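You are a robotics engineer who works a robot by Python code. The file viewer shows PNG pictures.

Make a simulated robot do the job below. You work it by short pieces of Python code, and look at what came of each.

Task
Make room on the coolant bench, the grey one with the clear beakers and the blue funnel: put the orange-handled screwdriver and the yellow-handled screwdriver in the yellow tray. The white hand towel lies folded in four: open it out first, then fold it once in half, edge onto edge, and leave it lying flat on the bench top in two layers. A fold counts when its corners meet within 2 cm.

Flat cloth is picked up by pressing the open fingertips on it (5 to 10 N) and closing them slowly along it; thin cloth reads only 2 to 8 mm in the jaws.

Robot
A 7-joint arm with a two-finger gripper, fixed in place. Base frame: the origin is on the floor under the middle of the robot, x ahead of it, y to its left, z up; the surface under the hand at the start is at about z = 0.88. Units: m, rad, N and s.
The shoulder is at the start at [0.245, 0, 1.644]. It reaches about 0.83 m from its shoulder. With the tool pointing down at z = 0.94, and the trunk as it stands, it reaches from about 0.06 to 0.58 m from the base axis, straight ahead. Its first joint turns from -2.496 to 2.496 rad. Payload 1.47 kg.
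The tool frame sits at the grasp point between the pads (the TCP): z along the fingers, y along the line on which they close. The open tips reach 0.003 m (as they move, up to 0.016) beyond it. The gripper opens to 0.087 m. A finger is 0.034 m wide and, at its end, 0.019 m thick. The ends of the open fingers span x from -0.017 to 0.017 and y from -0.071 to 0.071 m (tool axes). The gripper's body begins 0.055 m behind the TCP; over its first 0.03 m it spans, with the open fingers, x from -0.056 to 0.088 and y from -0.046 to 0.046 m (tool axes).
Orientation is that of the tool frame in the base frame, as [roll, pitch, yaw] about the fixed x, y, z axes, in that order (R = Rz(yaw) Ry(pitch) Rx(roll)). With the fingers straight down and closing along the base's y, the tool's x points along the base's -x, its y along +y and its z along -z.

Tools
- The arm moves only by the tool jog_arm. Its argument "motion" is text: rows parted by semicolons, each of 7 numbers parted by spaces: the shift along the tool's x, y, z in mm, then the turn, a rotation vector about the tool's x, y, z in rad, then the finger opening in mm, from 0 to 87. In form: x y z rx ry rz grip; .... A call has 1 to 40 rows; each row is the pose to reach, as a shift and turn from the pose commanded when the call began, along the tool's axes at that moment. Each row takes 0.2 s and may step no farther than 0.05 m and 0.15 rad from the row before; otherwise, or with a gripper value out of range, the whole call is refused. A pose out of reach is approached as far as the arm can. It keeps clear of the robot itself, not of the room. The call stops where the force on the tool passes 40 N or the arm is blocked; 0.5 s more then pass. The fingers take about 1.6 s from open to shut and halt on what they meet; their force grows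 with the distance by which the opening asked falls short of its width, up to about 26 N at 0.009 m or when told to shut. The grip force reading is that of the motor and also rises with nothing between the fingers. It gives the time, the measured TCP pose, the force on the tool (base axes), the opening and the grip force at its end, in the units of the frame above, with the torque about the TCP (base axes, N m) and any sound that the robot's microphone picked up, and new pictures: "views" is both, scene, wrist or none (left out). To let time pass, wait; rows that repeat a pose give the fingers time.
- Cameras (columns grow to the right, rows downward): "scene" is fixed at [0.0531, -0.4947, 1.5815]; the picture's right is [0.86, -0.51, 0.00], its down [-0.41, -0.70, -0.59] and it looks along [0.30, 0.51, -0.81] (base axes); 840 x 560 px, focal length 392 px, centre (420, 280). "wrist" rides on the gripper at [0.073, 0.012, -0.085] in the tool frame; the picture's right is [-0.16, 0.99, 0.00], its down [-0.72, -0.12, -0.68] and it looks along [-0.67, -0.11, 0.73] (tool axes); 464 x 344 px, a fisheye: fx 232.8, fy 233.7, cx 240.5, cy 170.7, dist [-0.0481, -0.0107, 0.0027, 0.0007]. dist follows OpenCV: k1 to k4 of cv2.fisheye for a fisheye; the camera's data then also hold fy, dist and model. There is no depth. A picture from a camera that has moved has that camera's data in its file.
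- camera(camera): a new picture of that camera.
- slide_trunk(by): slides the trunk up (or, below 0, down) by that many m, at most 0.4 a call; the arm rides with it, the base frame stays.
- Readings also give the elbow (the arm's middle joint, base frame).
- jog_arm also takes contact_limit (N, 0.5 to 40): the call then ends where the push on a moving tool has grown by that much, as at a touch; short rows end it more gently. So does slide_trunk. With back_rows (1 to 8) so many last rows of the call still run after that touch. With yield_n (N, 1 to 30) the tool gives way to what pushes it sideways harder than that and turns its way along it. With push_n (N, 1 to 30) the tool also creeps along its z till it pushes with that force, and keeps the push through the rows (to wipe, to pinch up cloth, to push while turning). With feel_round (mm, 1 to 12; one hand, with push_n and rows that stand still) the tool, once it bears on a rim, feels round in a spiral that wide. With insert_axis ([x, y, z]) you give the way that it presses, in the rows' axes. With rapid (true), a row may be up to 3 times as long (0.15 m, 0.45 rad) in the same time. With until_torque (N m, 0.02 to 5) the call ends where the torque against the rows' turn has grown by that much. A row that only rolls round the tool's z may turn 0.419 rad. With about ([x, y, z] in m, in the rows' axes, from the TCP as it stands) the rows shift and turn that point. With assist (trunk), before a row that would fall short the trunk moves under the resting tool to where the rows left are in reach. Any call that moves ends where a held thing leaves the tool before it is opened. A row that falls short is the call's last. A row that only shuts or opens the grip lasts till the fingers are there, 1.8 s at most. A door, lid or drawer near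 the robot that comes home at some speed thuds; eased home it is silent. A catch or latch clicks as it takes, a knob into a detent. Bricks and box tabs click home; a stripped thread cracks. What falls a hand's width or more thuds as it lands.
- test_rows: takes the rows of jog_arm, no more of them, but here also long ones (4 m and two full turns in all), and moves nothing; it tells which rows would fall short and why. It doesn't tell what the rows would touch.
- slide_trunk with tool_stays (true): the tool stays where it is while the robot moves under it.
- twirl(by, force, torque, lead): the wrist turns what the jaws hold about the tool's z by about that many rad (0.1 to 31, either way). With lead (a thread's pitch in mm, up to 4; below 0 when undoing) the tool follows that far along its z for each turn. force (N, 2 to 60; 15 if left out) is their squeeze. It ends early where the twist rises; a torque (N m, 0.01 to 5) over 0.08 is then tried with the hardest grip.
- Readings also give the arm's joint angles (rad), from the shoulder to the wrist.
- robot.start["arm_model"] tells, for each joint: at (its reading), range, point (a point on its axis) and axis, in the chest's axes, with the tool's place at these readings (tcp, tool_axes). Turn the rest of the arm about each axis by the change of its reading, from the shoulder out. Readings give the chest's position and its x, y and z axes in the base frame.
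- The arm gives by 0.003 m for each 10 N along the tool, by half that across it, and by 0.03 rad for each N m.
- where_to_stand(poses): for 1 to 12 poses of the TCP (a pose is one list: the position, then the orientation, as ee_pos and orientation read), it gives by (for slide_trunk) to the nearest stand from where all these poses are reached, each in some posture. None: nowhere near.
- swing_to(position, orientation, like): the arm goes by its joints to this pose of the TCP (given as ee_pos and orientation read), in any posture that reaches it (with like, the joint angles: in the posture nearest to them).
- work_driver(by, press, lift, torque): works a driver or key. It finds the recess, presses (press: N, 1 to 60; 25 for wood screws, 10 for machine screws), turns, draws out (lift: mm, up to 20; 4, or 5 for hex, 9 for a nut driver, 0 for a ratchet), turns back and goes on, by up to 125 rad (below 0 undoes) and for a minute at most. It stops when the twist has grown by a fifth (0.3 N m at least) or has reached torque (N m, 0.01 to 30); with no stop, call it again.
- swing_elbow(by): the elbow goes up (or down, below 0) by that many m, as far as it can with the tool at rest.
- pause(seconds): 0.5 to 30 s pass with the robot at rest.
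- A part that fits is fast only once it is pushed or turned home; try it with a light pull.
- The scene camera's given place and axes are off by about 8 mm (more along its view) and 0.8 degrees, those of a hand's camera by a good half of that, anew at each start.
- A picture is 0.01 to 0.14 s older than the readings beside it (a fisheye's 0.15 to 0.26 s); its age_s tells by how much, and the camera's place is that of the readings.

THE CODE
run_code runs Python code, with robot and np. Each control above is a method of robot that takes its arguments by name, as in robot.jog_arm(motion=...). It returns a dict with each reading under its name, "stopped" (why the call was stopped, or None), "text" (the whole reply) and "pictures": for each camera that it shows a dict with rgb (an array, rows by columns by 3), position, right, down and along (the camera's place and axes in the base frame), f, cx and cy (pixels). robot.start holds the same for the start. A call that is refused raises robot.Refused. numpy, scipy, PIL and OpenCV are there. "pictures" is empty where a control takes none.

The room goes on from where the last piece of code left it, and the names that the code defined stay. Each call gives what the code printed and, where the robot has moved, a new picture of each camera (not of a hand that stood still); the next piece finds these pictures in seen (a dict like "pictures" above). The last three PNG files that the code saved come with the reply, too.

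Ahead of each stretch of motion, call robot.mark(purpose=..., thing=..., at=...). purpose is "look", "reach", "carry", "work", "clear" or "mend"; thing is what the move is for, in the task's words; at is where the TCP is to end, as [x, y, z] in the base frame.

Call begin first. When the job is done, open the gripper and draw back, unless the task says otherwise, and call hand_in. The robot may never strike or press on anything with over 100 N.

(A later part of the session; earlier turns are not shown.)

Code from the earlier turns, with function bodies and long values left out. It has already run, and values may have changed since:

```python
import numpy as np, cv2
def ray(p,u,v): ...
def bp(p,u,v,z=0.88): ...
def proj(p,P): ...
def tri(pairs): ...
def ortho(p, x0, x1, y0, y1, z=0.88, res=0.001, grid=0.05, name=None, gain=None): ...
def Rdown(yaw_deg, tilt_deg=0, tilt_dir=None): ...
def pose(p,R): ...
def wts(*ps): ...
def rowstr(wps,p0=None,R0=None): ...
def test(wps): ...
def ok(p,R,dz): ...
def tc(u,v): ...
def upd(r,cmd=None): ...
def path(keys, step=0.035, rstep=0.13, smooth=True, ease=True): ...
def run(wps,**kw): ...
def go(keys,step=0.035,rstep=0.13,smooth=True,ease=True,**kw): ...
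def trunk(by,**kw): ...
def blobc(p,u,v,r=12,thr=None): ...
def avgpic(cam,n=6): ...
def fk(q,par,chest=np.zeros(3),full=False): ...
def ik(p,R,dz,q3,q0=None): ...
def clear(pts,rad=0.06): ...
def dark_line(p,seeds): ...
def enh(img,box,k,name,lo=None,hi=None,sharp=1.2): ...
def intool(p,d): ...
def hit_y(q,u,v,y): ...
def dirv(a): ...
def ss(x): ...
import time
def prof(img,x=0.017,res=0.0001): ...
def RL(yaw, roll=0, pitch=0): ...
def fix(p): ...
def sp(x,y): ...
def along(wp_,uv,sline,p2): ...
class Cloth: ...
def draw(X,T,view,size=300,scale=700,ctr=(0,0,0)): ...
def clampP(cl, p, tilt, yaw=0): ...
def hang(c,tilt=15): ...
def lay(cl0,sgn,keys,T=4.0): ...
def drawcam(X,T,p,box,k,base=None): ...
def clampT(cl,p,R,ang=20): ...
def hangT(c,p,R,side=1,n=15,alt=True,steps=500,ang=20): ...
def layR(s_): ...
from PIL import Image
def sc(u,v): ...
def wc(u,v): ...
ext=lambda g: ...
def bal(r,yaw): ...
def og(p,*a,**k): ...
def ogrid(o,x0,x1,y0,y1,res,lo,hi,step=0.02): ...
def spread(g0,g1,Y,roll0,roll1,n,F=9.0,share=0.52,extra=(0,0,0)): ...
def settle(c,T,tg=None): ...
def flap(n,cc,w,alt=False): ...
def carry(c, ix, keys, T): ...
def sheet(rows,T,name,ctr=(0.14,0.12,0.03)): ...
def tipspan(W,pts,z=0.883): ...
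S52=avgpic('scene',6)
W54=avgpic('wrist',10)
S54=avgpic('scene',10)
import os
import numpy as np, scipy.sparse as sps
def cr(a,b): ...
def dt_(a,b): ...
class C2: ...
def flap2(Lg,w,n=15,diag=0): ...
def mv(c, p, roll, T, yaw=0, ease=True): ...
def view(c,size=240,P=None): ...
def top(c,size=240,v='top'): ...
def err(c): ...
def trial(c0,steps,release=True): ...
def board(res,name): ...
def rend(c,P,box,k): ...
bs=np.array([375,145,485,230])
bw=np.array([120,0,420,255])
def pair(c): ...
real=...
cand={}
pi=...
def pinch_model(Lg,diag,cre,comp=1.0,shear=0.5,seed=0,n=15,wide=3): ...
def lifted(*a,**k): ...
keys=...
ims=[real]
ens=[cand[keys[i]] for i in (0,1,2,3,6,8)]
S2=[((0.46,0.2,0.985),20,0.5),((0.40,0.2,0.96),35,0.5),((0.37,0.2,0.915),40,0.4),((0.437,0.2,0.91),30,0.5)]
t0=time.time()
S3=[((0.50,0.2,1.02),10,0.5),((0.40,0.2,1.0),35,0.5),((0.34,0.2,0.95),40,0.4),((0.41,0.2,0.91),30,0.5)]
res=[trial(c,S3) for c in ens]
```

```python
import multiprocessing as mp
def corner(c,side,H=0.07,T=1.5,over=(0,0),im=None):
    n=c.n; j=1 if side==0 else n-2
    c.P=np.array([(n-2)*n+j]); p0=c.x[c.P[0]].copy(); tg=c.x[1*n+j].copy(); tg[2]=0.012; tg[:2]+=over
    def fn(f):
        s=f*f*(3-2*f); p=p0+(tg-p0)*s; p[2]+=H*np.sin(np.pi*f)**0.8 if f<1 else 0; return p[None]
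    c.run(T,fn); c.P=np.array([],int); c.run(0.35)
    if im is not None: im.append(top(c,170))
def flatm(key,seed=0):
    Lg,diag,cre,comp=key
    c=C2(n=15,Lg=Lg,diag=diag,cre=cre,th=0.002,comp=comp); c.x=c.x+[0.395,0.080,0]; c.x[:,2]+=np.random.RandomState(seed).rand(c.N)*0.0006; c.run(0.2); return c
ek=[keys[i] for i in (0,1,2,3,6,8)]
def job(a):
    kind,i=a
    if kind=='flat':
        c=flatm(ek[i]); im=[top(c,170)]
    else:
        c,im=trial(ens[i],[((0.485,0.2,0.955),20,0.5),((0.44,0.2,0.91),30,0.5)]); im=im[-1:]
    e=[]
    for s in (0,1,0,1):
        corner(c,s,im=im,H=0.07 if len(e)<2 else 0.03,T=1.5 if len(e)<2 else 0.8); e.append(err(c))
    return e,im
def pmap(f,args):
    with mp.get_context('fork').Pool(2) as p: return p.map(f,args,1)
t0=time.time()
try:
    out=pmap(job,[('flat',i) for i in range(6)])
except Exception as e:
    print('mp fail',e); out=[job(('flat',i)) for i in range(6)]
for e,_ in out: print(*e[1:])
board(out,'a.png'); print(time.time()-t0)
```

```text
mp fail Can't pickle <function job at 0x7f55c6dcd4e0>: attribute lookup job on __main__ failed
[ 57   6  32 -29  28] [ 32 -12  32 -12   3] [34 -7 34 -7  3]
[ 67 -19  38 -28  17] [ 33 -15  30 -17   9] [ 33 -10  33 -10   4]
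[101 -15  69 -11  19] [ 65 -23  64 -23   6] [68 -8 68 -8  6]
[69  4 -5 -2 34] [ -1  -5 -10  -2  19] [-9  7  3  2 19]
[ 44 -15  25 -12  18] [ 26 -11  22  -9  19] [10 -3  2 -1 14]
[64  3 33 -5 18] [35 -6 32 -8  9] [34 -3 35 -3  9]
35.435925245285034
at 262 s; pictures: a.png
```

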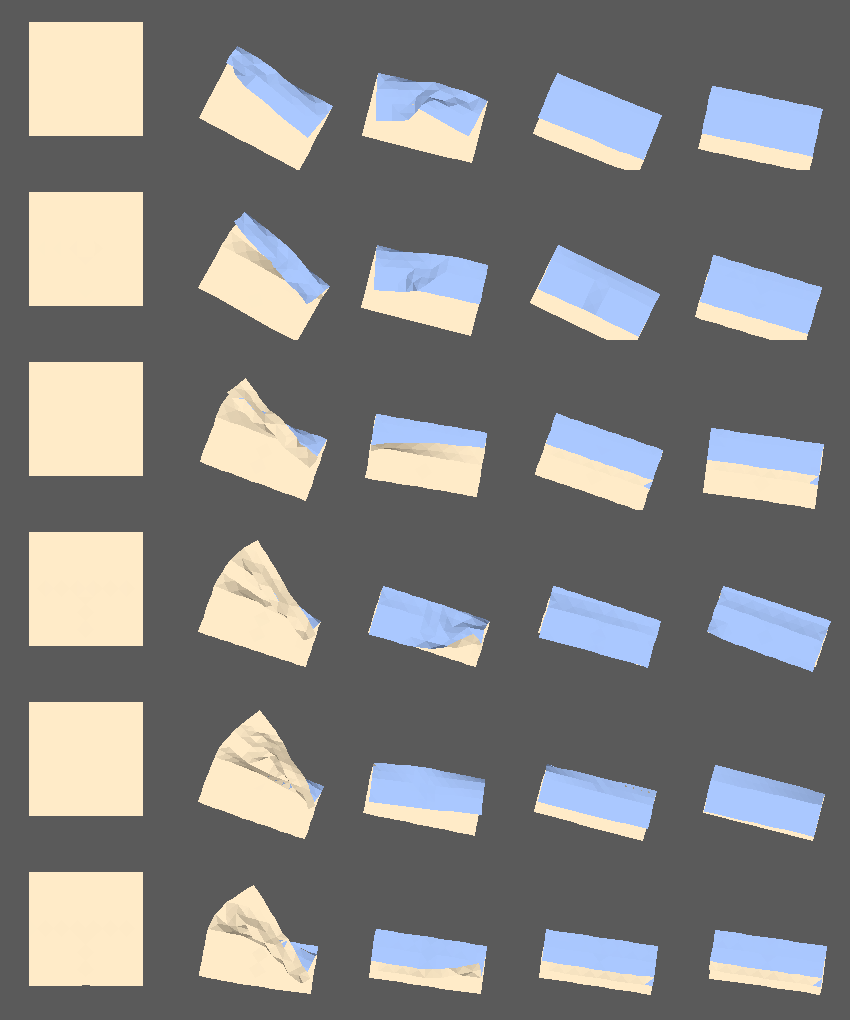

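```python
wps=path([([0.50,0.201,0.968],RL(90,-13,0),0),([0.47,0.201,0.955],RL(90,-18,0),0)],step=0.02)
print(test(wps)); r=run(wps)
W55=avgpic('wrist',6); S55=avgpic('scene',6)
enh(S55['rgb'],(365,115,500,235),8,'a.png');
Image.fromarray(W55['rgb']).resize((928,688),Image.LANCZOS).save('c.png')
o1=ortho(S55,0.34,0.66,0.04,0.38,z=0.883,res=0.00055,gain=(60,200))
o2=ortho(fix(W55),0.34,0.66,0.04,0.38,z=0.883,res=0.00055,gain=(60,200))
Image.fromarray(np.hstack([o1,o2])).save('b.png')
```

```text
every row is in reach
{'stopped': None, 'time': 267.5, 'ee_pos': [0.4704, 0.2013, 0.9551], 'orientation': [-2.826, 0.0, -1.576], 'wrist_force': [-0.3, -0.3, 0.1], 'opening': 0.0002, 'gripper_force': 17.3, 'elbow': [0.2486, 0.1555, 1.1806], 'joint angles': [-0.529, -0.033, -0.515, 0.459, -1.122, -0.436, -1.253], 'chest position': [-0.0008, 0.0001, 1.4355]}
['ft_torque: [-0.04, 0.01, 0.01]', "joints allow a turn about the tool's z of: [4.189, -2.967]"]
at 269 s; pictures: scene, wrist, a.png, c.png, b.png
```

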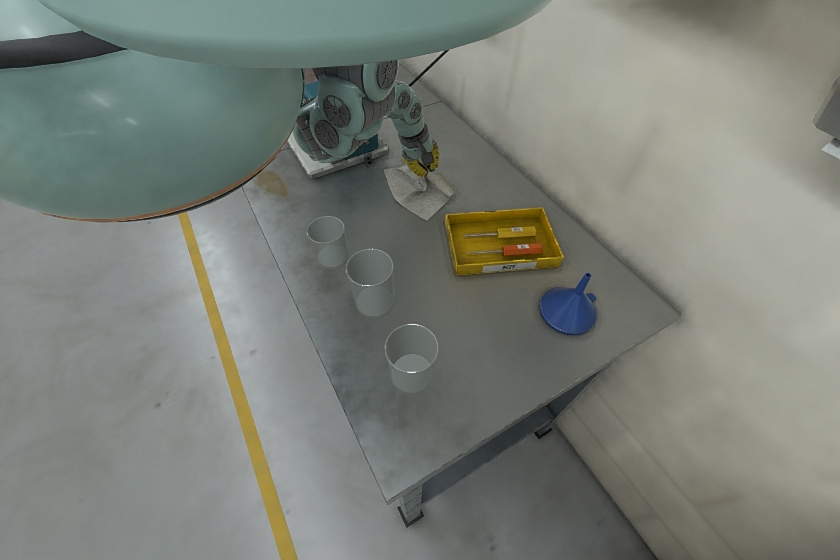

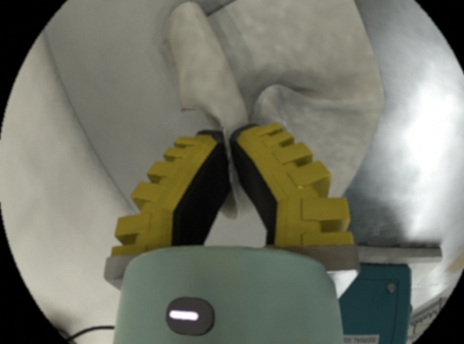

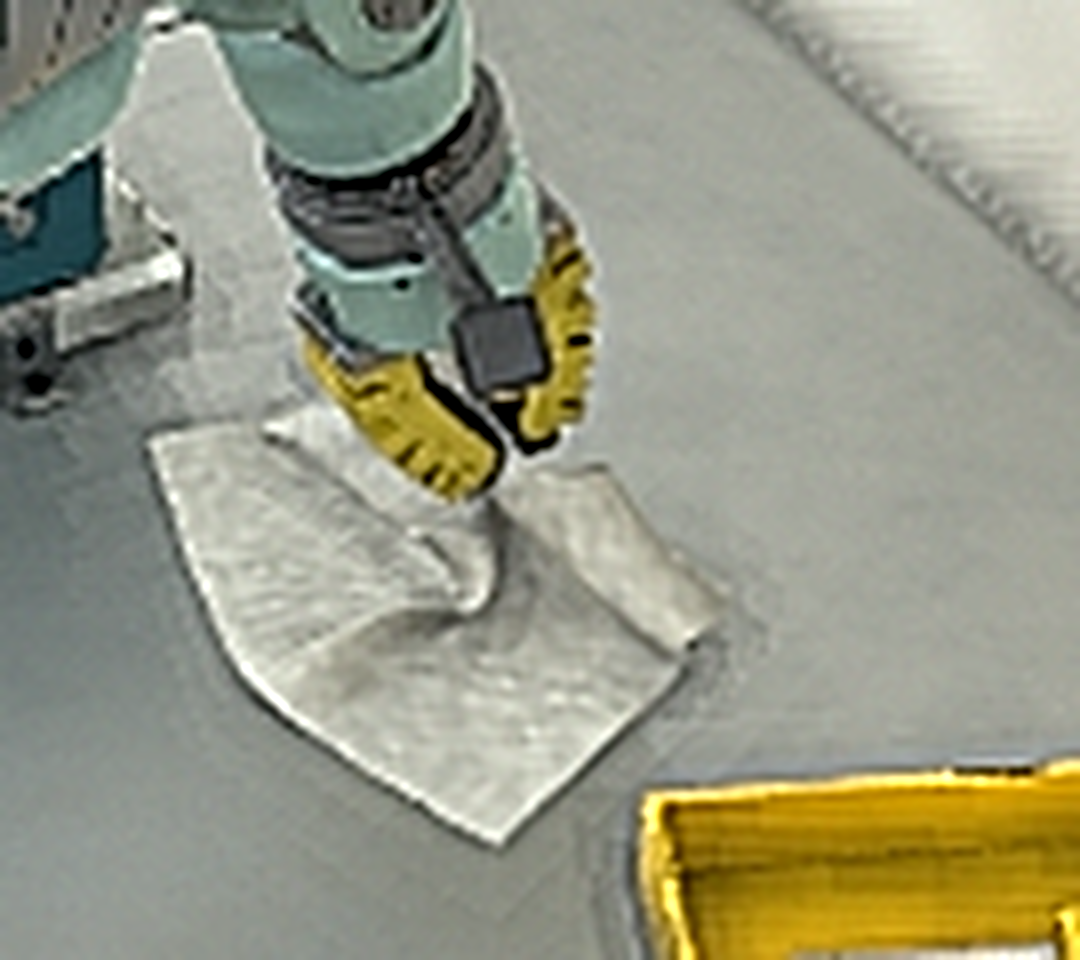

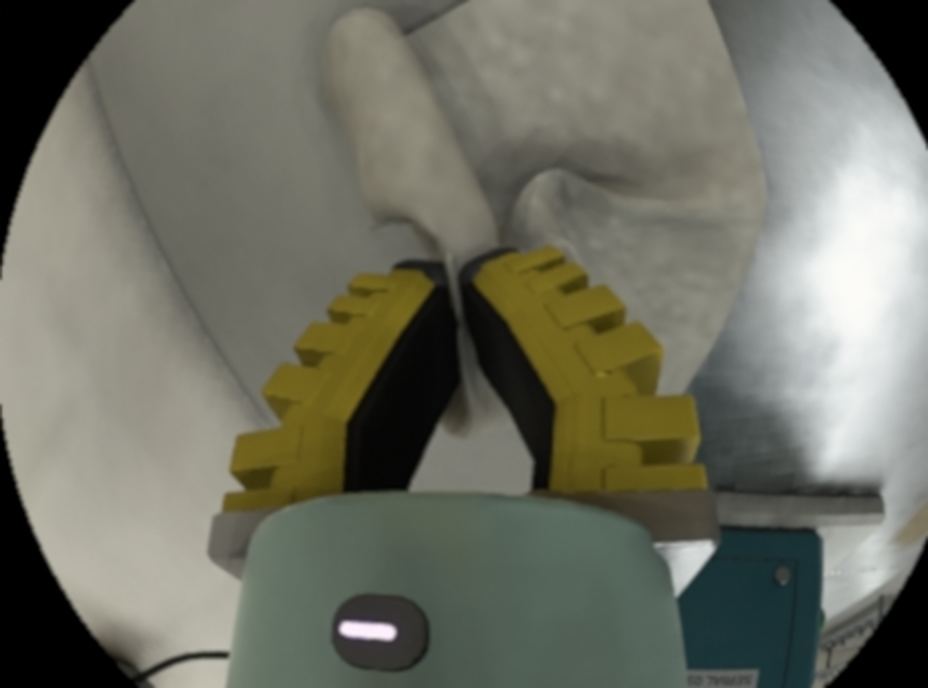

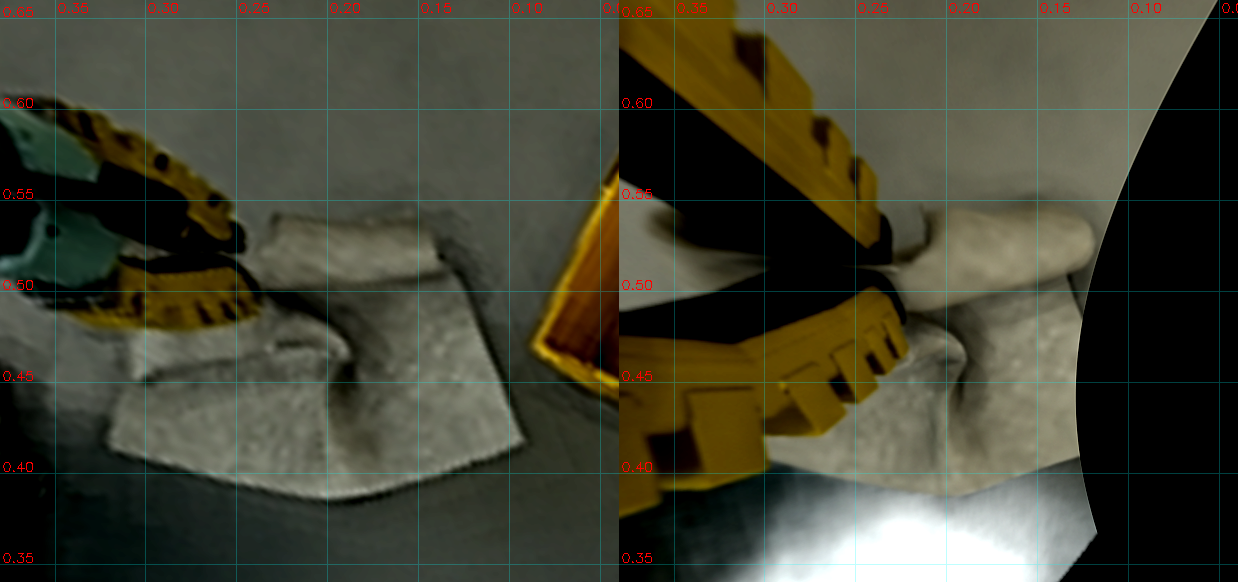

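```python
import threading, pickle, subprocess, sys
def fmap(f,args):
    # two forked workers, results through files
    pids=[]
    for w in range(2):
        pid=os.fork()
        if pid==0:
            try:
                out=[(i,f(a)) for i,a in enumerate(args) if i%2==w]
                out=[(i,(o if not isinstance(o,C2) else ('C2',o.__dict__))) for i,o in out]
                pickle.dump(out,open('w%d.pk'%w,'wb'))
            except Exception as e:
                pickle.dump(repr(e),open('w%d.pk'%w,'wb'))
            os._exit(0)
        pids.append(pid)
    for p in pids: os.waitpid(p,0)
    res=[None]*len(args)
    for w in range(2):
        d=pickle.load(open('w%d.pk'%w,'rb'))
        if isinstance(d,str): raise RuntimeError(d)
        for i,o in d:
            if isinstance(o,tuple) and len(o)==2 and isinstance(o[0],str) and o[0]=='C2':
                c=C2.__new__(C2); c.__dict__=o[1]; o=c
            res[i]=o
    return res
def real_seq(a):
    n,Lg,diag,cre,comp,srow=a
    c=C2(n=n,Lg=Lg,diag=diag,cre=cre,th=0.002,comp=comp,dt=4e-4); rs=np.random.RandomState(1)
    c.x=c.x+[0.40,0.082,0]; u=c.uv
    c.x[:,2]+=rs.rand(c.N)*0.0004+0.006*np.exp(-((u[:,0]-0.119)/0.016)**2)+0.006*np.exp(-((u[:,1]-0.119)/0.014)**2)*(u[:,0]>0.03)*(u[:,0]<0.13)
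    c.run(0.1); m=n//2; k=max(1,int(round(0.013/c.h)))
    c.P=np.array([(n-1-srow[0])*n+m-k,(n-1-srow[1])*n+m+k]); x0=c.x[c.P].copy()
    c.tcp=np.array([0.573,0.199,0.015]); dy=np.sqrt(max(((x0[1]-x0[0])**2).sum(),1e-6))/2*0.97
    c.loc=np.array([[0,-dy,-0.004],[0,dy,0.0]]); c.ang_=(0,0)
    c.run(0.5,lambda f:x0+(c.tcp+c.loc-x0)*f+[0,0,0.012*np.sin(np.pi*f)])
    c.im=[rend(c,S54,bs,2)]
    mv(c,(0.570,0.199,0.925),0,0.4); mv(c,(0.553,0.2,0.958),3,0.3,ease=False); mv(c,(0.53,0.201,0.969),8,0.4); mv(c,(0.53,0.201,0.969),8,0.2)
    c.im+=[rend(c,S54,bs,2),rend(c,fix(W54),bw,2/3)]
    mv(c,(0.47,0.201,0.955),18,0.7); mv(c,(0.47,0.201,0.955),18,0.15)
    c.im+=[rend(c,S54,bs,2),rend(c,fix(W55),bw,2/3)]
    return c
rs_=lambda S:cv2.resize(S['rgb'][145:230,375:485],None,fx=2,fy=2,interpolation=cv2.INTER_CUBIC)
rw_=lambda W:cv2.resize(W['rgb'][0:255,120:420],(200,170),interpolation=cv2.INTER_AREA)
realrow=np.hstack([rs_(S52),rs_(S54),rw_(W54),rs_(S55),rw_(W55)])
args=[(21,0.008,2,1.3,0.5,(1,2)),(21,0.011,2,1.3,0.5,(1,2)),(21,0.009,0,1.3,0.3,(1,2)),(21,0.009,1,1.3,0.3,(1,2)),(21,0.011,2,1.8,0.15,(0,1)),(21,0.008,2,0.8,0.15,(0,1))]
t0=time.time(); fine=fmap(real_seq,args); print(time.time()-t0)
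Image.fromarray(np.vstack([realrow]+[np.hstack(c.im) for c in fine])).save('a.png')
```

```text
11.243658065795898
at 269 s; pictures: a.png
```

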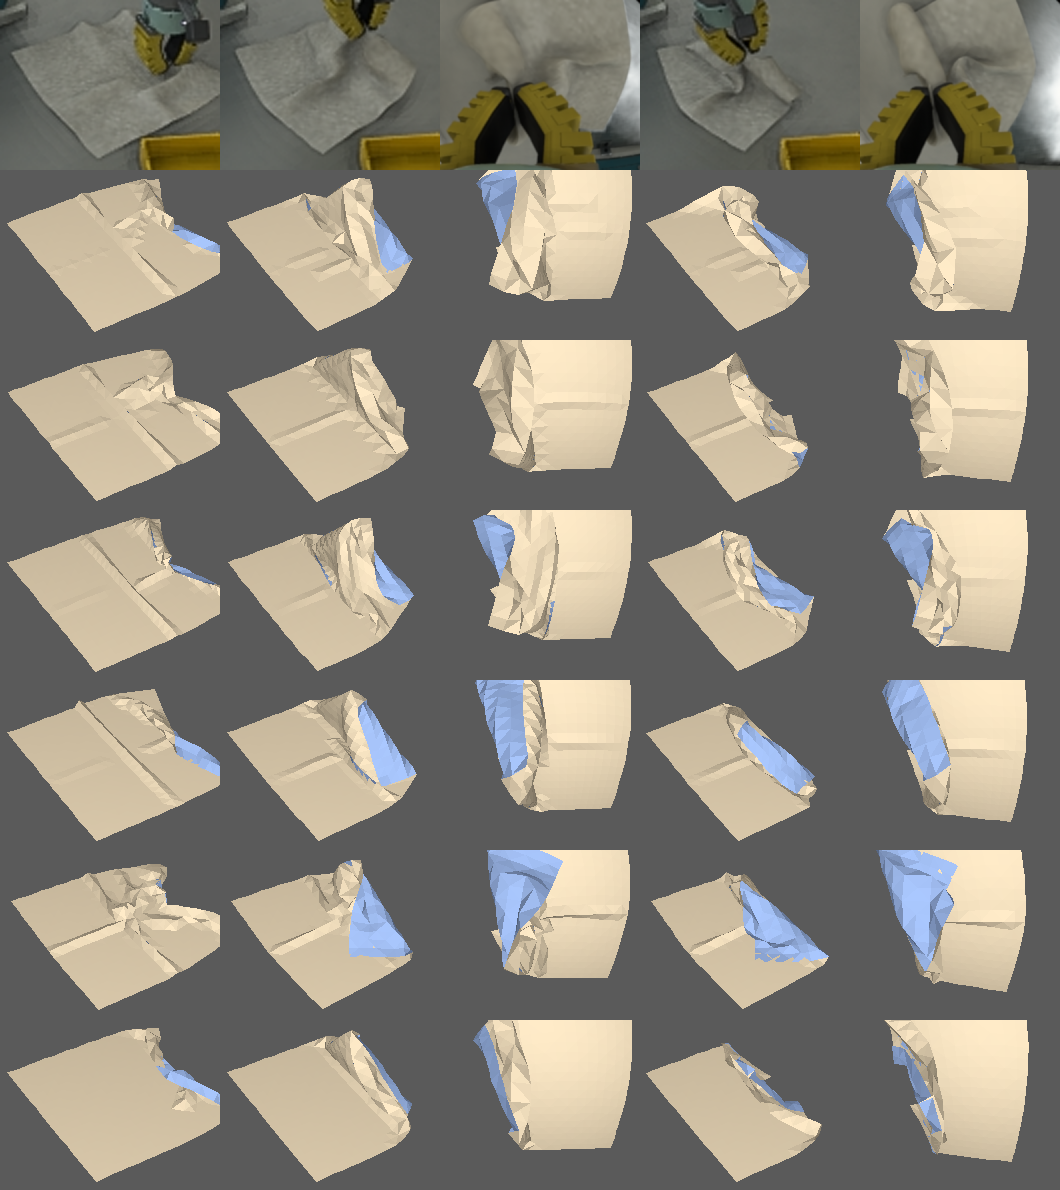

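```python
def guided(a):
    n,Lg,diag,cre,comp,seed=a
    c=C2(n=n,Lg=Lg,diag=diag,cre=cre,th=0.002,comp=comp,dt=4e-4,damp=4); rs=np.random.RandomState(seed)
    c.x=c.x+[0.395,0.084,0]; u=c.uv; m=n//2
    c.x[:,2]+=rs.rand(c.N)*0.0004+0.006*np.exp(-((u[:,1]-0.119)/0.014)**2)
    I=lambda s,t:int(round(s/c.h))*n+int(round(t/c.h))
    hold=[(n-2)*n+m]
    # material point -> places at start, in S54, in S55
    G={hold[0]:[(0.531,0.201,0.080),(0.474,0.201,0.066)],
       I(0,0):[(0.411,0.092,0),(0.417,0.096,0)],I(0,0.238):[(0.413,0.323,0),(0.417,0.322,0)],
       I(0.095,0):[(0.505,0.108,0),(0.508,0.127,0)],I(0.06,0.238):[(0.472,0.314,0),(0.474,0.305,0)],
       I(0.238,0):[(0.565,0.165,0.0),(0.520,0.170,0.0)],I(0.238,0.238):[(0.555,0.24,0.0),(0.505,0.238,0.0)],
       I(0.16,0):[(0.560,0.118,0.022),(0.527,0.127,0.032)],I(0.16,0.238):[(0.555,0.295,0.022),(0.51,0.288,0.032)]}
    c.P=np.array(list(G)); K=np.array(list(G.values())); x0=c.x[c.P].copy()
    c.run(0.9,lambda f:x0+(K[:,0]-x0)*np.array([f**1.5,f**1.5,np.sin(f*np.pi/2)]))
    c.run(0.5,lambda f:K[:,0]+(K[:,1]-K[:,0])*f)
    c.im=[rend(c,S54,bs,2),rend(c,fix(W55),bw,2/3)]
    c.P=np.array(hold); c.tcp=np.array([0.47,0.201,0.073]); c.loc=(c.x[c.P]-c.tcp)*0+[0,0,-0.007]; c.ang_=(18,0); c.damp=2
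    mv(c,(0.47,0.201,0.955),18,0.5)
    c.im+=[rend(c,S54,bs,2),rend(c,fix(W55),bw,2/3),top(c,170)]
    return c
args=[(21,0.008,2,1.3,0.5,0),(21,0.011,2,1.3,0.5,1),(21,0.009,0,1.3,0.3,2),(21,0.009,2,1.8,0.2,3),(21,0.011,1,1.8,0.2,4),(21,0.013,2,1.3,0.2,5)]
t0=time.time(); fine=fmap(guided,args); print(time.time()-t0)
Image.fromarray(np.vstack([np.hstack([rs_(S55),rw_(W55)]*2+[fine[0].im[-1]*0])]+[np.hstack(c.im) for c in fine])).save('a.png')
```

```text
8.725626468658447
at 269 s; pictures: a.png
```

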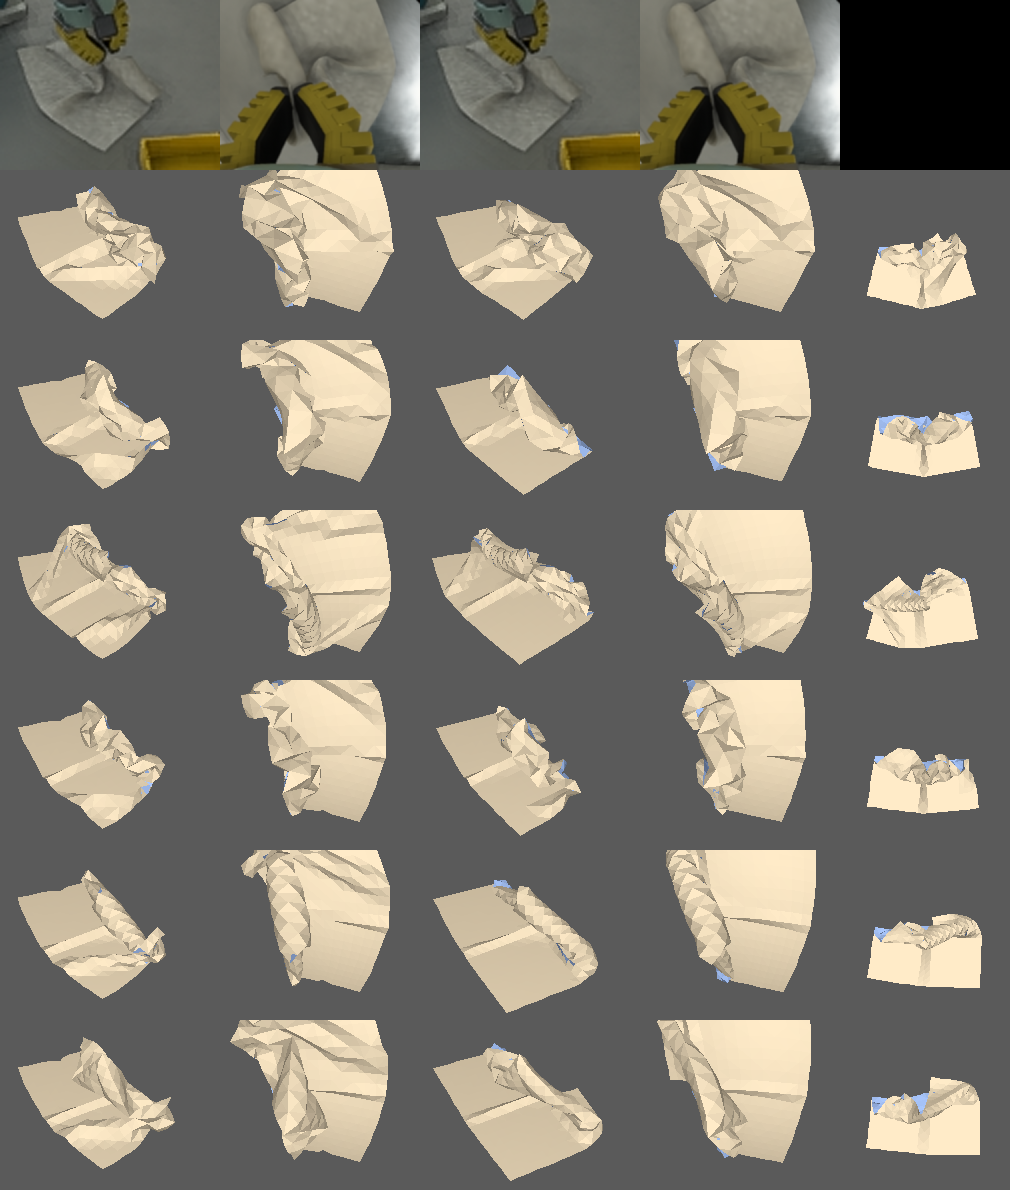

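```python
def plain(a):
    n,Lg,diag,cre,comp,row,mu,farsign=a
    c=C2(n=n,Lg=Lg,diag=diag,cre=cre,th=0.002,comp=comp,dt=4e-4,mu=mu); rs=np.random.RandomState(1)
    if farsign: c.th0=np.abs(c.th0)
    u=c.uv; m=n//2
    # start with the sides swung in a little and a ridge along the middle
    sg=np.tanh((u[:,1]-0.119)/0.014); w=0.012*u[:,0]/0.238
    c.x=c.x+[0.385,0.082,0]; c.x[:,1]-=sg*w; c.x[:,0]+=abs(u[:,1]-0.119)*0.05
    c.x[:,2]+=rs.rand(c.N)*0.0003+np.sqrt(w*0.03)*np.exp(-((u[:,1]-0.119)/0.013)**2)
    c.run(0.15)
    c.P=np.array([(n-1-row)*n+m]); c.tcp=c.x[c.P[0]]+[0,0,0.005]; c.loc=np.array([[0,0,-0.005]]); c.ang_=(0,0)
    mv(c,(0.572,0.199,0.925),0,0.5); mv(c,(0.553,0.2,0.958),3,0.3,ease=False); mv(c,(0.53,0.201,0.969),8,0.4); mv(c,(0.53,0.201,0.969),8,0.2)
    c.im=[rend(c,S54,bs,2),rend(c,fix(W54),bw,2/3)]
    mv(c,(0.47,0.201,0.955),18,0.7); mv(c,(0.47,0.201,0.955),18,0.15)
    c.im+=[rend(c,S54,bs,2),rend(c,fix(W55),bw,2/3),top(c,170)]
    return c
args=[(19,0.008,2,1.3,0.5,2,0.3,0),(19,0.011,2,1.3,0.5,2,0.3,0),(19,0.011,2,1.3,0.5,1,0.3,1),(19,0.009,0,1.3,0.3,2,0.3,1),(19,0.013,2,1.8,0.3,2,0.25,1),(19,0.010,2,2.0,0.2,3,0.25,0)]
t0=time.time(); fine=fmap(plain,args); print(time.time()-t0)
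Image.fromarray(np.vstack([np.hstack([rs_(S54),rw_(W54),rs_(S55),rw_(W55),fine[0].im[-1]*0])]+[np.hstack(c.im) for c in fine])).save('a.png')
```

```text
9.362760782241821
at 269 s; pictures: a.png
```

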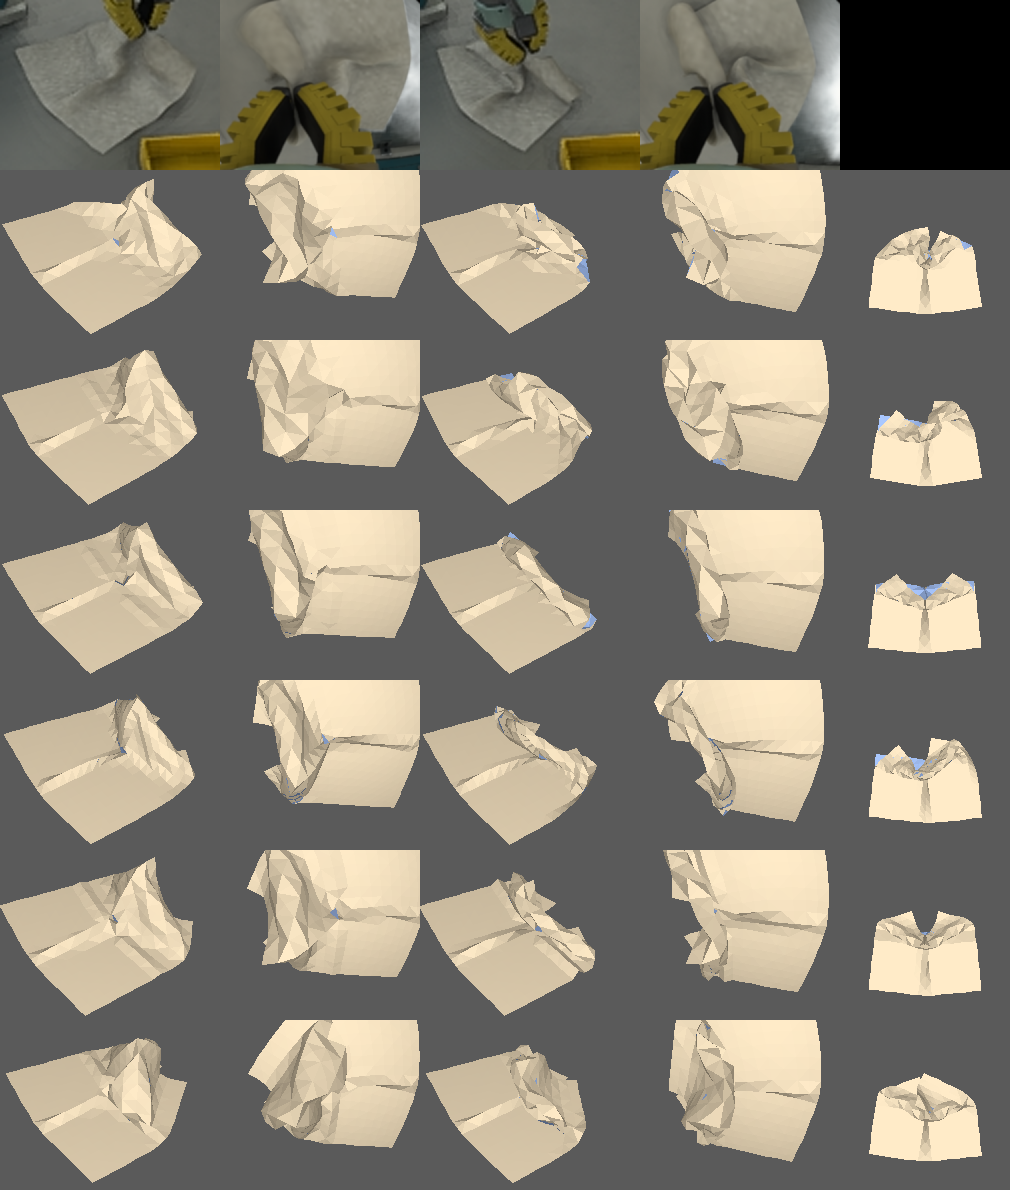

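```python
def top(c,size=240,v='top'): return draw(c.x,c.T,v,size=size,scale=size/0.40,ctr=(0.52,0.2,0.05))
def flatness(c):
    X=c.x.reshape(c.n,c.n,3); d=lambda a,b:np.linalg.norm((a-b)[:2])
    return np.round(np.array([d(X[0,0],X[-1,0]),d(X[0,-1],X[-1,-1]),d(X[-1,0],X[-1,-1]),d(X[0,0],X[-1,-1]),d(X[0,-1],X[-1,0]),c.x[:,2].max()])*1000).astype(int)
def tj(a):
    i,S=a; c,im=trial(fine[i],S); return flatness(c),im
B1=[((0.53,0.2,0.969),8,0.5),((0.575,0.2,0.945),0,0.4),((0.595,0.2,0.897),0,0.5)]
B2=[((0.60,0.2,1.0),0,0.9),((0.53,0.2,0.915),0,0.7),((0.66,0.2,0.897),0,0.8)]
B3=[((0.46,0.2,0.915),15,0.4),((0.54,0.2,0.905),0,0.5),((0.61,0.2,0.897),0,0.5)]
t0=time.time(); cols=[]
for S in (B1,B2,B3):
    out=fmap(tj,[(i,S) for i in range(6)])
    print([o[0].tolist() for o in out]); cols.append(np.vstack([np.hstack(o[1][2:]) for o in out]))
Image.fromarray(np.hstack(cols)).save('a.png'); print(time.time()-t0)
```

```text
[[208, 209, 87, 226, 272, 29], [238, 238, 217, 328, 328, 14], [230, 218, 162, 283, 312, 34], [217, 223, 92, 270, 258, 33], [235, 235, 232, 330, 330, 10], [224, 205, 63, 232, 256, 34]]
[[222, 210, 60, 240, 245, 36], [230, 239, 149, 314, 283, 28], [162, 179, 83, 226, 211, 26], [227, 213, 57, 251, 237, 34], [237, 236, 101, 273, 280, 40], [238, 215, 84, 223, 293, 31]]
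[[172, 228, 134, 272, 244, 28], [233, 154, 194, 262, 307, 31], [232, 184, 182, 272, 303, 25], [226, 226, 164, 305, 284, 20], [236, 236, 233, 331, 331, 9], [238, 238, 238, 333, 333, 11]]
35.302409172058105
at 269 s; pictures: a.png
```

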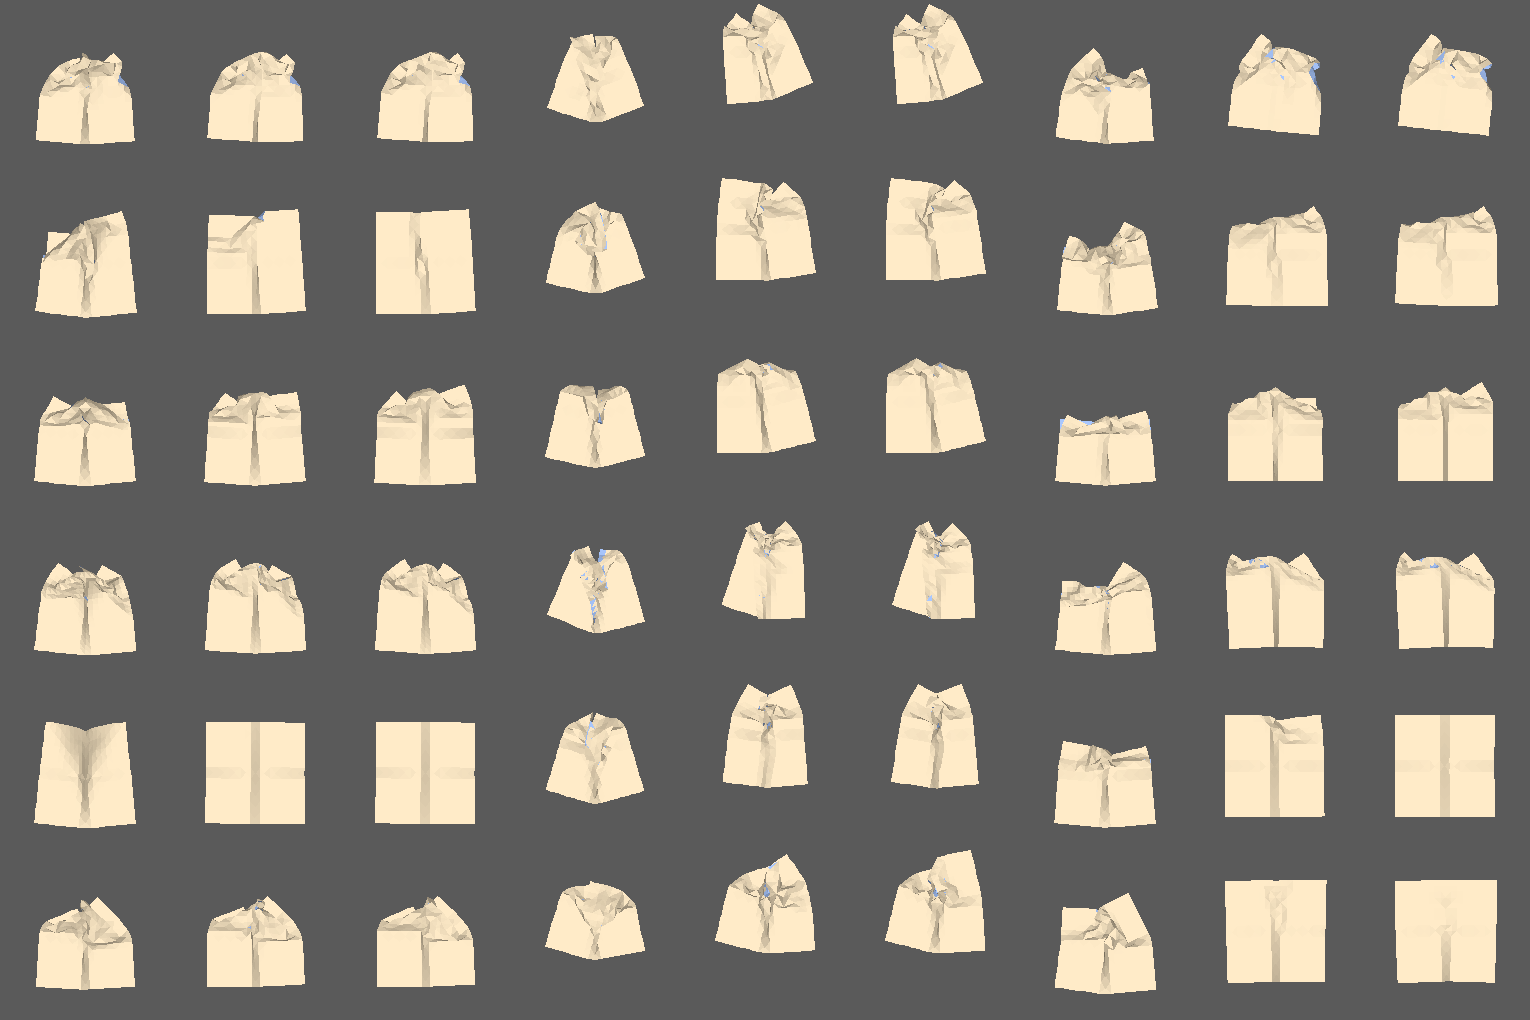

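```python
V=[[((0.43,0.2,0.93),18,0.35),((0.43,0.2,0.908),15,0.3),((0.53,0.2,0.90),0,0.6),((0.62,0.2,0.897),0,0.5)],
   [((0.49,0.2,0.93),10,0.35),((0.49,0.2,0.90),5,0.3),((0.55,0.2,0.898),0,0.4),((0.62,0.2,0.897),0,0.5)],
   [((0.53,0.2,0.969),8,0.4),((0.515,0.2,0.90),0,0.5),((0.56,0.2,0.897),0,0.3),((0.62,0.2,0.897),0,0.4)],
   [((0.45,0.2,0.915),15,0.4),((0.50,0.2,0.925),5,0.3),((0.56,0.2,0.92),0,0.4),((0.62,0.2,0.897),0,0.4)]]
t0=time.time(); cols=[]
for S in V:
    out=fmap(tj,[(i,S) for i in range(6)])
    print([o[0].tolist() for o in out]); cols.append(np.vstack([np.hstack([o[1][2],o[1][-1]]) for o in out]))
Image.fromarray(np.hstack(cols)).save('a.png'); print(time.time()-t0)
```

```text
[[186, 168, 110, 219, 246, 32], [125, 192, 172, 248, 224, 30], [161, 146, 190, 250, 259, 35], [211, 185, 205, 280, 291, 25], [237, 149, 234, 262, 329, 16], [215, 181, 60, 220, 232, 31]]
[[146, 228, 176, 280, 248, 27], [239, 230, 165, 294, 318, 25], [238, 171, 195, 257, 321, 20], [211, 238, 194, 325, 281, 28], [236, 227, 153, 287, 311, 23], [235, 188, 134, 240, 293, 26]]
[[197, 213, 152, 275, 269, 27], [239, 239, 211, 323, 332, 21], [216, 238, 224, 318, 312, 13], [221, 238, 184, 327, 279, 17], [235, 234, 235, 330, 330, 10], [239, 207, 145, 257, 317, 26]]
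[[165, 229, 132, 270, 239, 29], [238, 234, 191, 311, 325, 25], [238, 235, 212, 313, 331, 18], [202, 238, 180, 328, 259, 23], [235, 232, 194, 301, 330, 20], [214, 198, 79, 246, 244, 32]]
41.90249180793762
at 269 s; pictures: a.png
```

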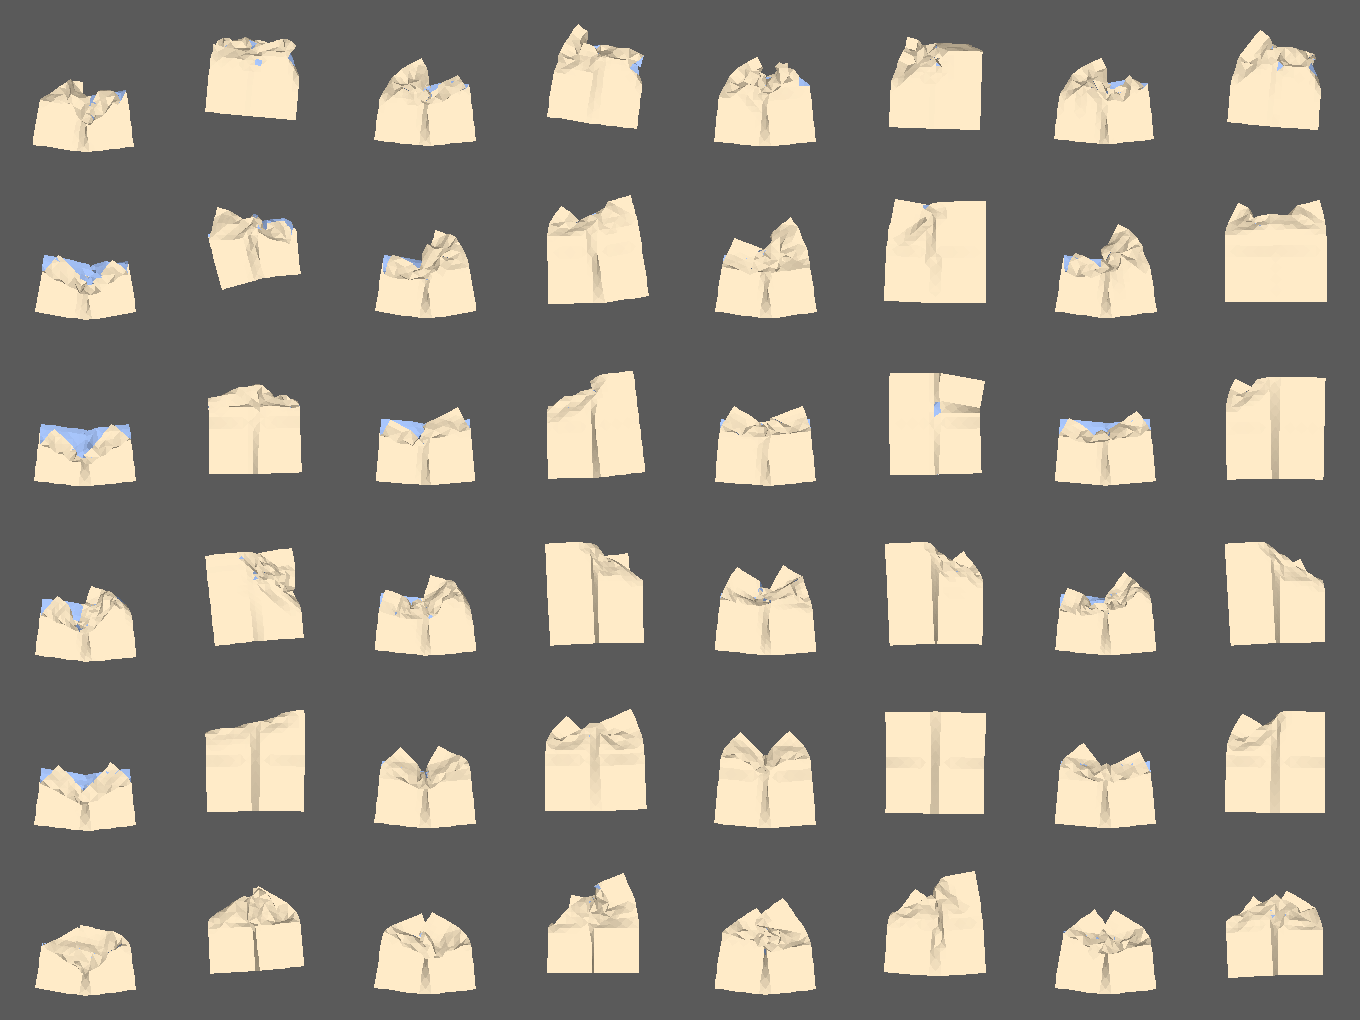

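```python
robot.mark(purpose='mend',thing='white hand towel',at=[0.512,0.2,0.915])
wps=path([([0.505,0.201,0.966],RL(90,-10,0),0),([0.533,0.201,0.966],RL(90,-4,0),0),([0.527,0.201,0.94],RL(90,-2,0),0),([0.512,0.201,0.915],RL(90,0,0),0)],step=0.02)
print(test(wps)); r=run(wps)
def look(tag,box=(365,115,500,235),b=(0.34,0.68,0.03,0.38),n=6):
    W=avgpic('wrist',n); S=avgpic('scene',n)
    enh(S['rgb'],box,8,'a.png')
    Image.fromarray(W['rgb']).resize((928,688),Image.LANCZOS).save('c.png')
    o1=ortho(S,*b,z=0.883,res=0.00055,gain=(60,200)); o2=ortho(fix(W),*b,z=0.883,res=0.00055,gain=(60,200))
    Image.fromarray(np.hstack([o1,o2])).save('b.png')
    globals()['S%d'%tag]=S; globals()['W%d'%tag]=W
look(56)
```

```text
every row is in reach
{'stopped': None, 'time': 271.6, 'ee_pos': [0.5106, 0.2004, 0.9166], 'orientation': [-3.138, 0.002, -1.576], 'wrist_force': [0.0, 0.1, -0.1], 'opening': 0.0002, 'gripper_force': 17.4, 'elbow': [0.359, 0.1445, 1.1666], 'joint angles': [-0.087, 0.07, -0.417, 0.309, -0.812, -0.515, -1.232], 'chest position': [-0.0007, 0.0001, 1.4355]}
['ft_torque: [-0.01, 0.02, 0.02]', "joints allow a turn about the tool's z of: [4.189, -2.269]"]
at 272 s; pictures: scene, wrist, a.png, c.png, b.png
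```

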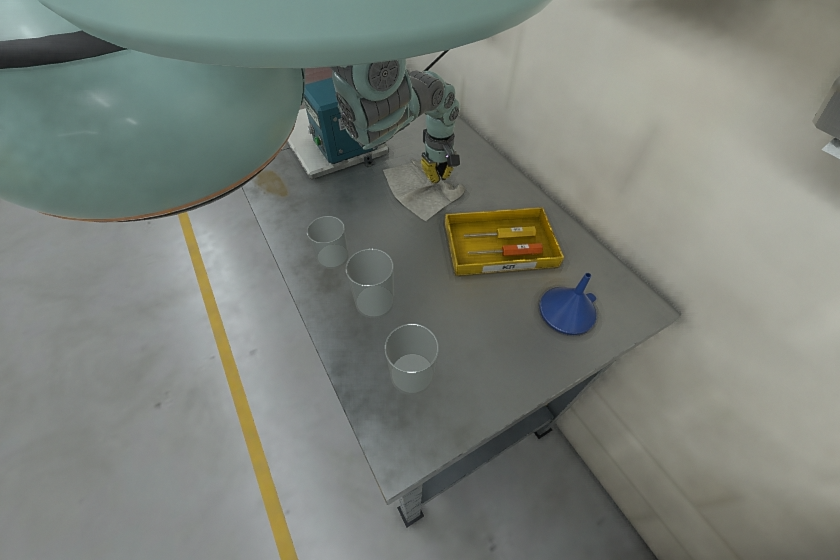

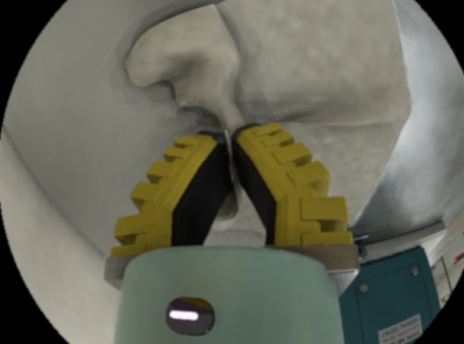

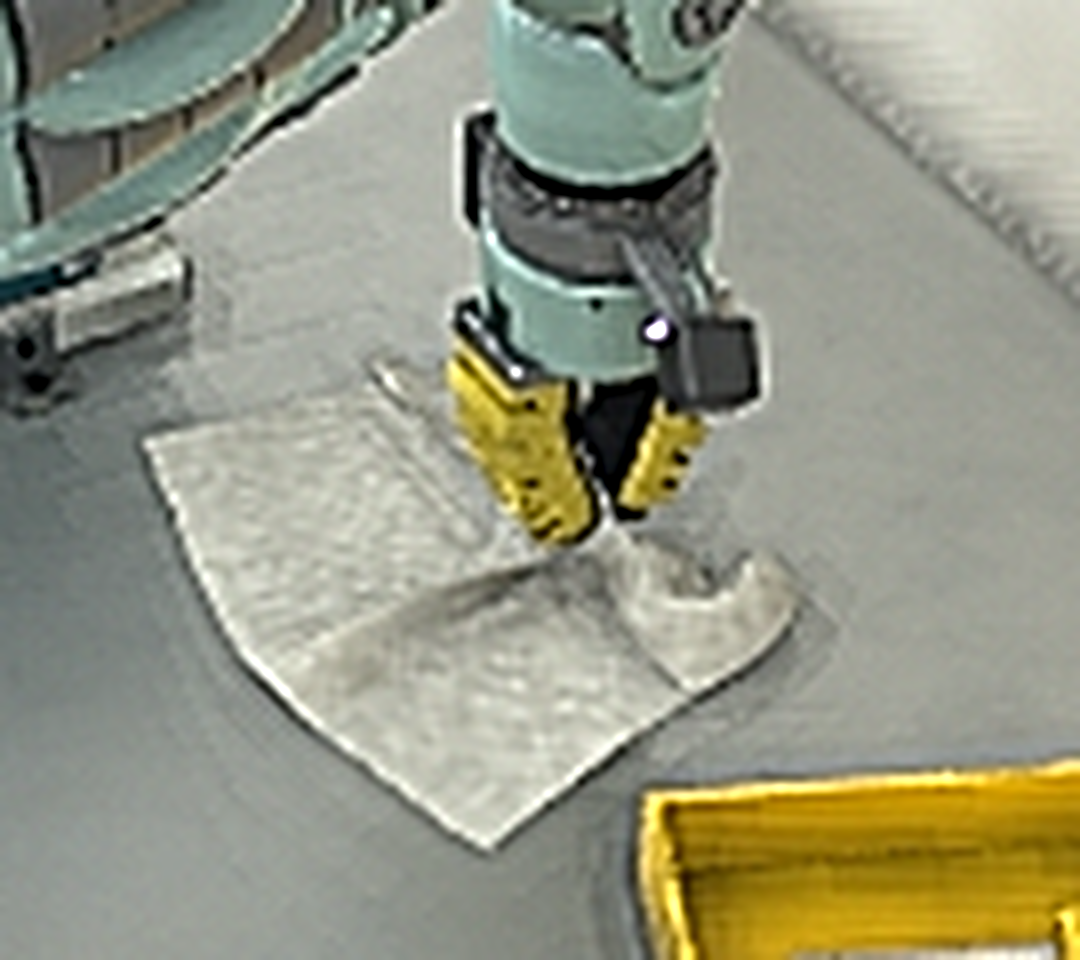

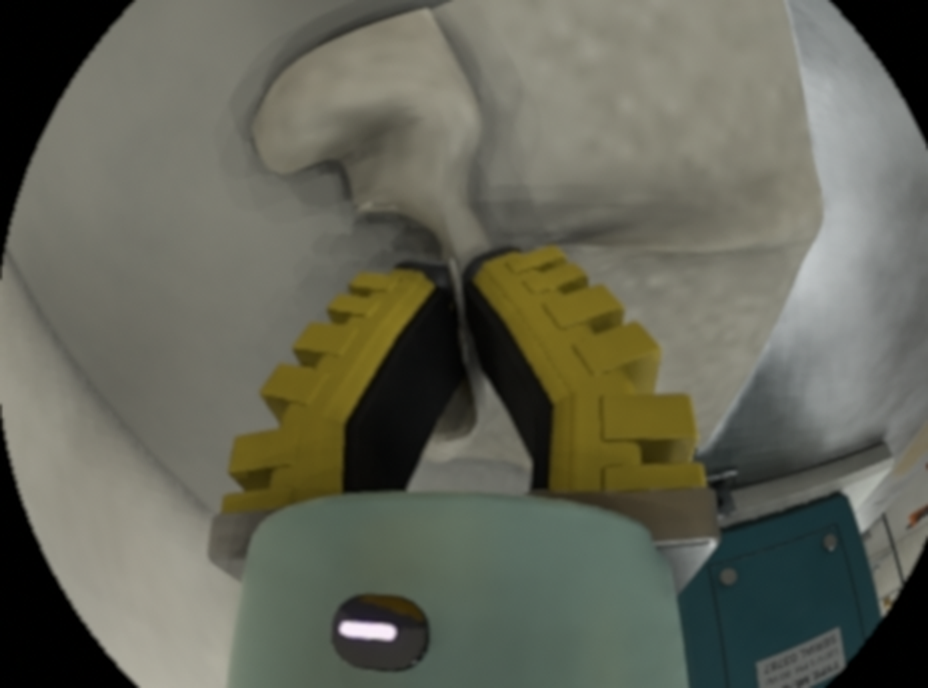

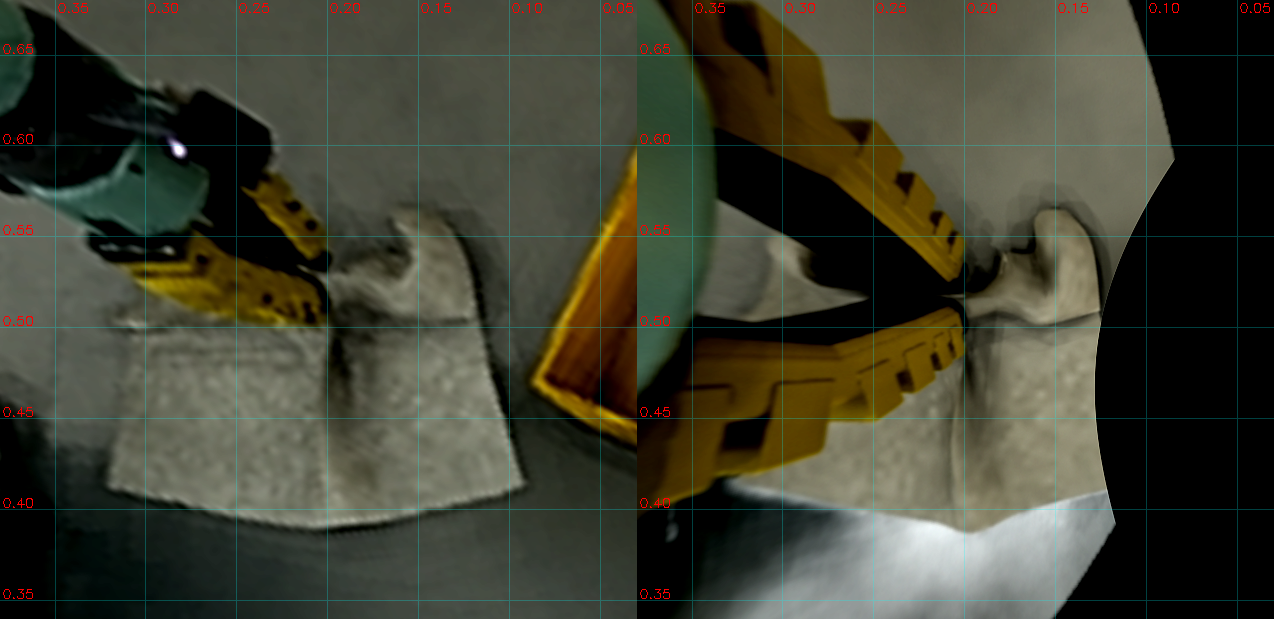

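```python
robot.mark(purpose='mend',thing='white hand towel',at=[0.62,0.2,0.906])
wps=path([([0.56,0.201,0.914],RL(90,-4,0),0),([0.60,0.201,0.910],RL(90,-9,0),0),([0.622,0.201,0.907],RL(90,-13,0),0)],step=0.02)
t=test(wps); print(t)
if t.startswith('every'):
    r=run(wps); look(57,box=(375,115,510,235))
```

```text
every row is in reach
{'stopped': None, 'time': 273.9, 'ee_pos': [0.6212, 0.1987, 0.909], 'orientation': [-2.918, -0.002, -1.576], 'wrist_force': [-0.6, 0.1, 0.4], 'opening': 0.0002, 'gripper_force': 17.1, 'elbow': [0.4437, 0.1205, 1.1773], 'joint angles': [0.01, 0.208, -0.325, 0.138, -0.663, -0.379, -0.972], 'chest position': [-0.0008, 0.0001, 1.4355]}
['ft_torque: [-0.04, -0.02, -0.01]', "joints allow a turn about the tool's z of: [4.014, -2.443]"]
at 275 s; pictures: scene, wrist, a.png, c.png, b.png
```

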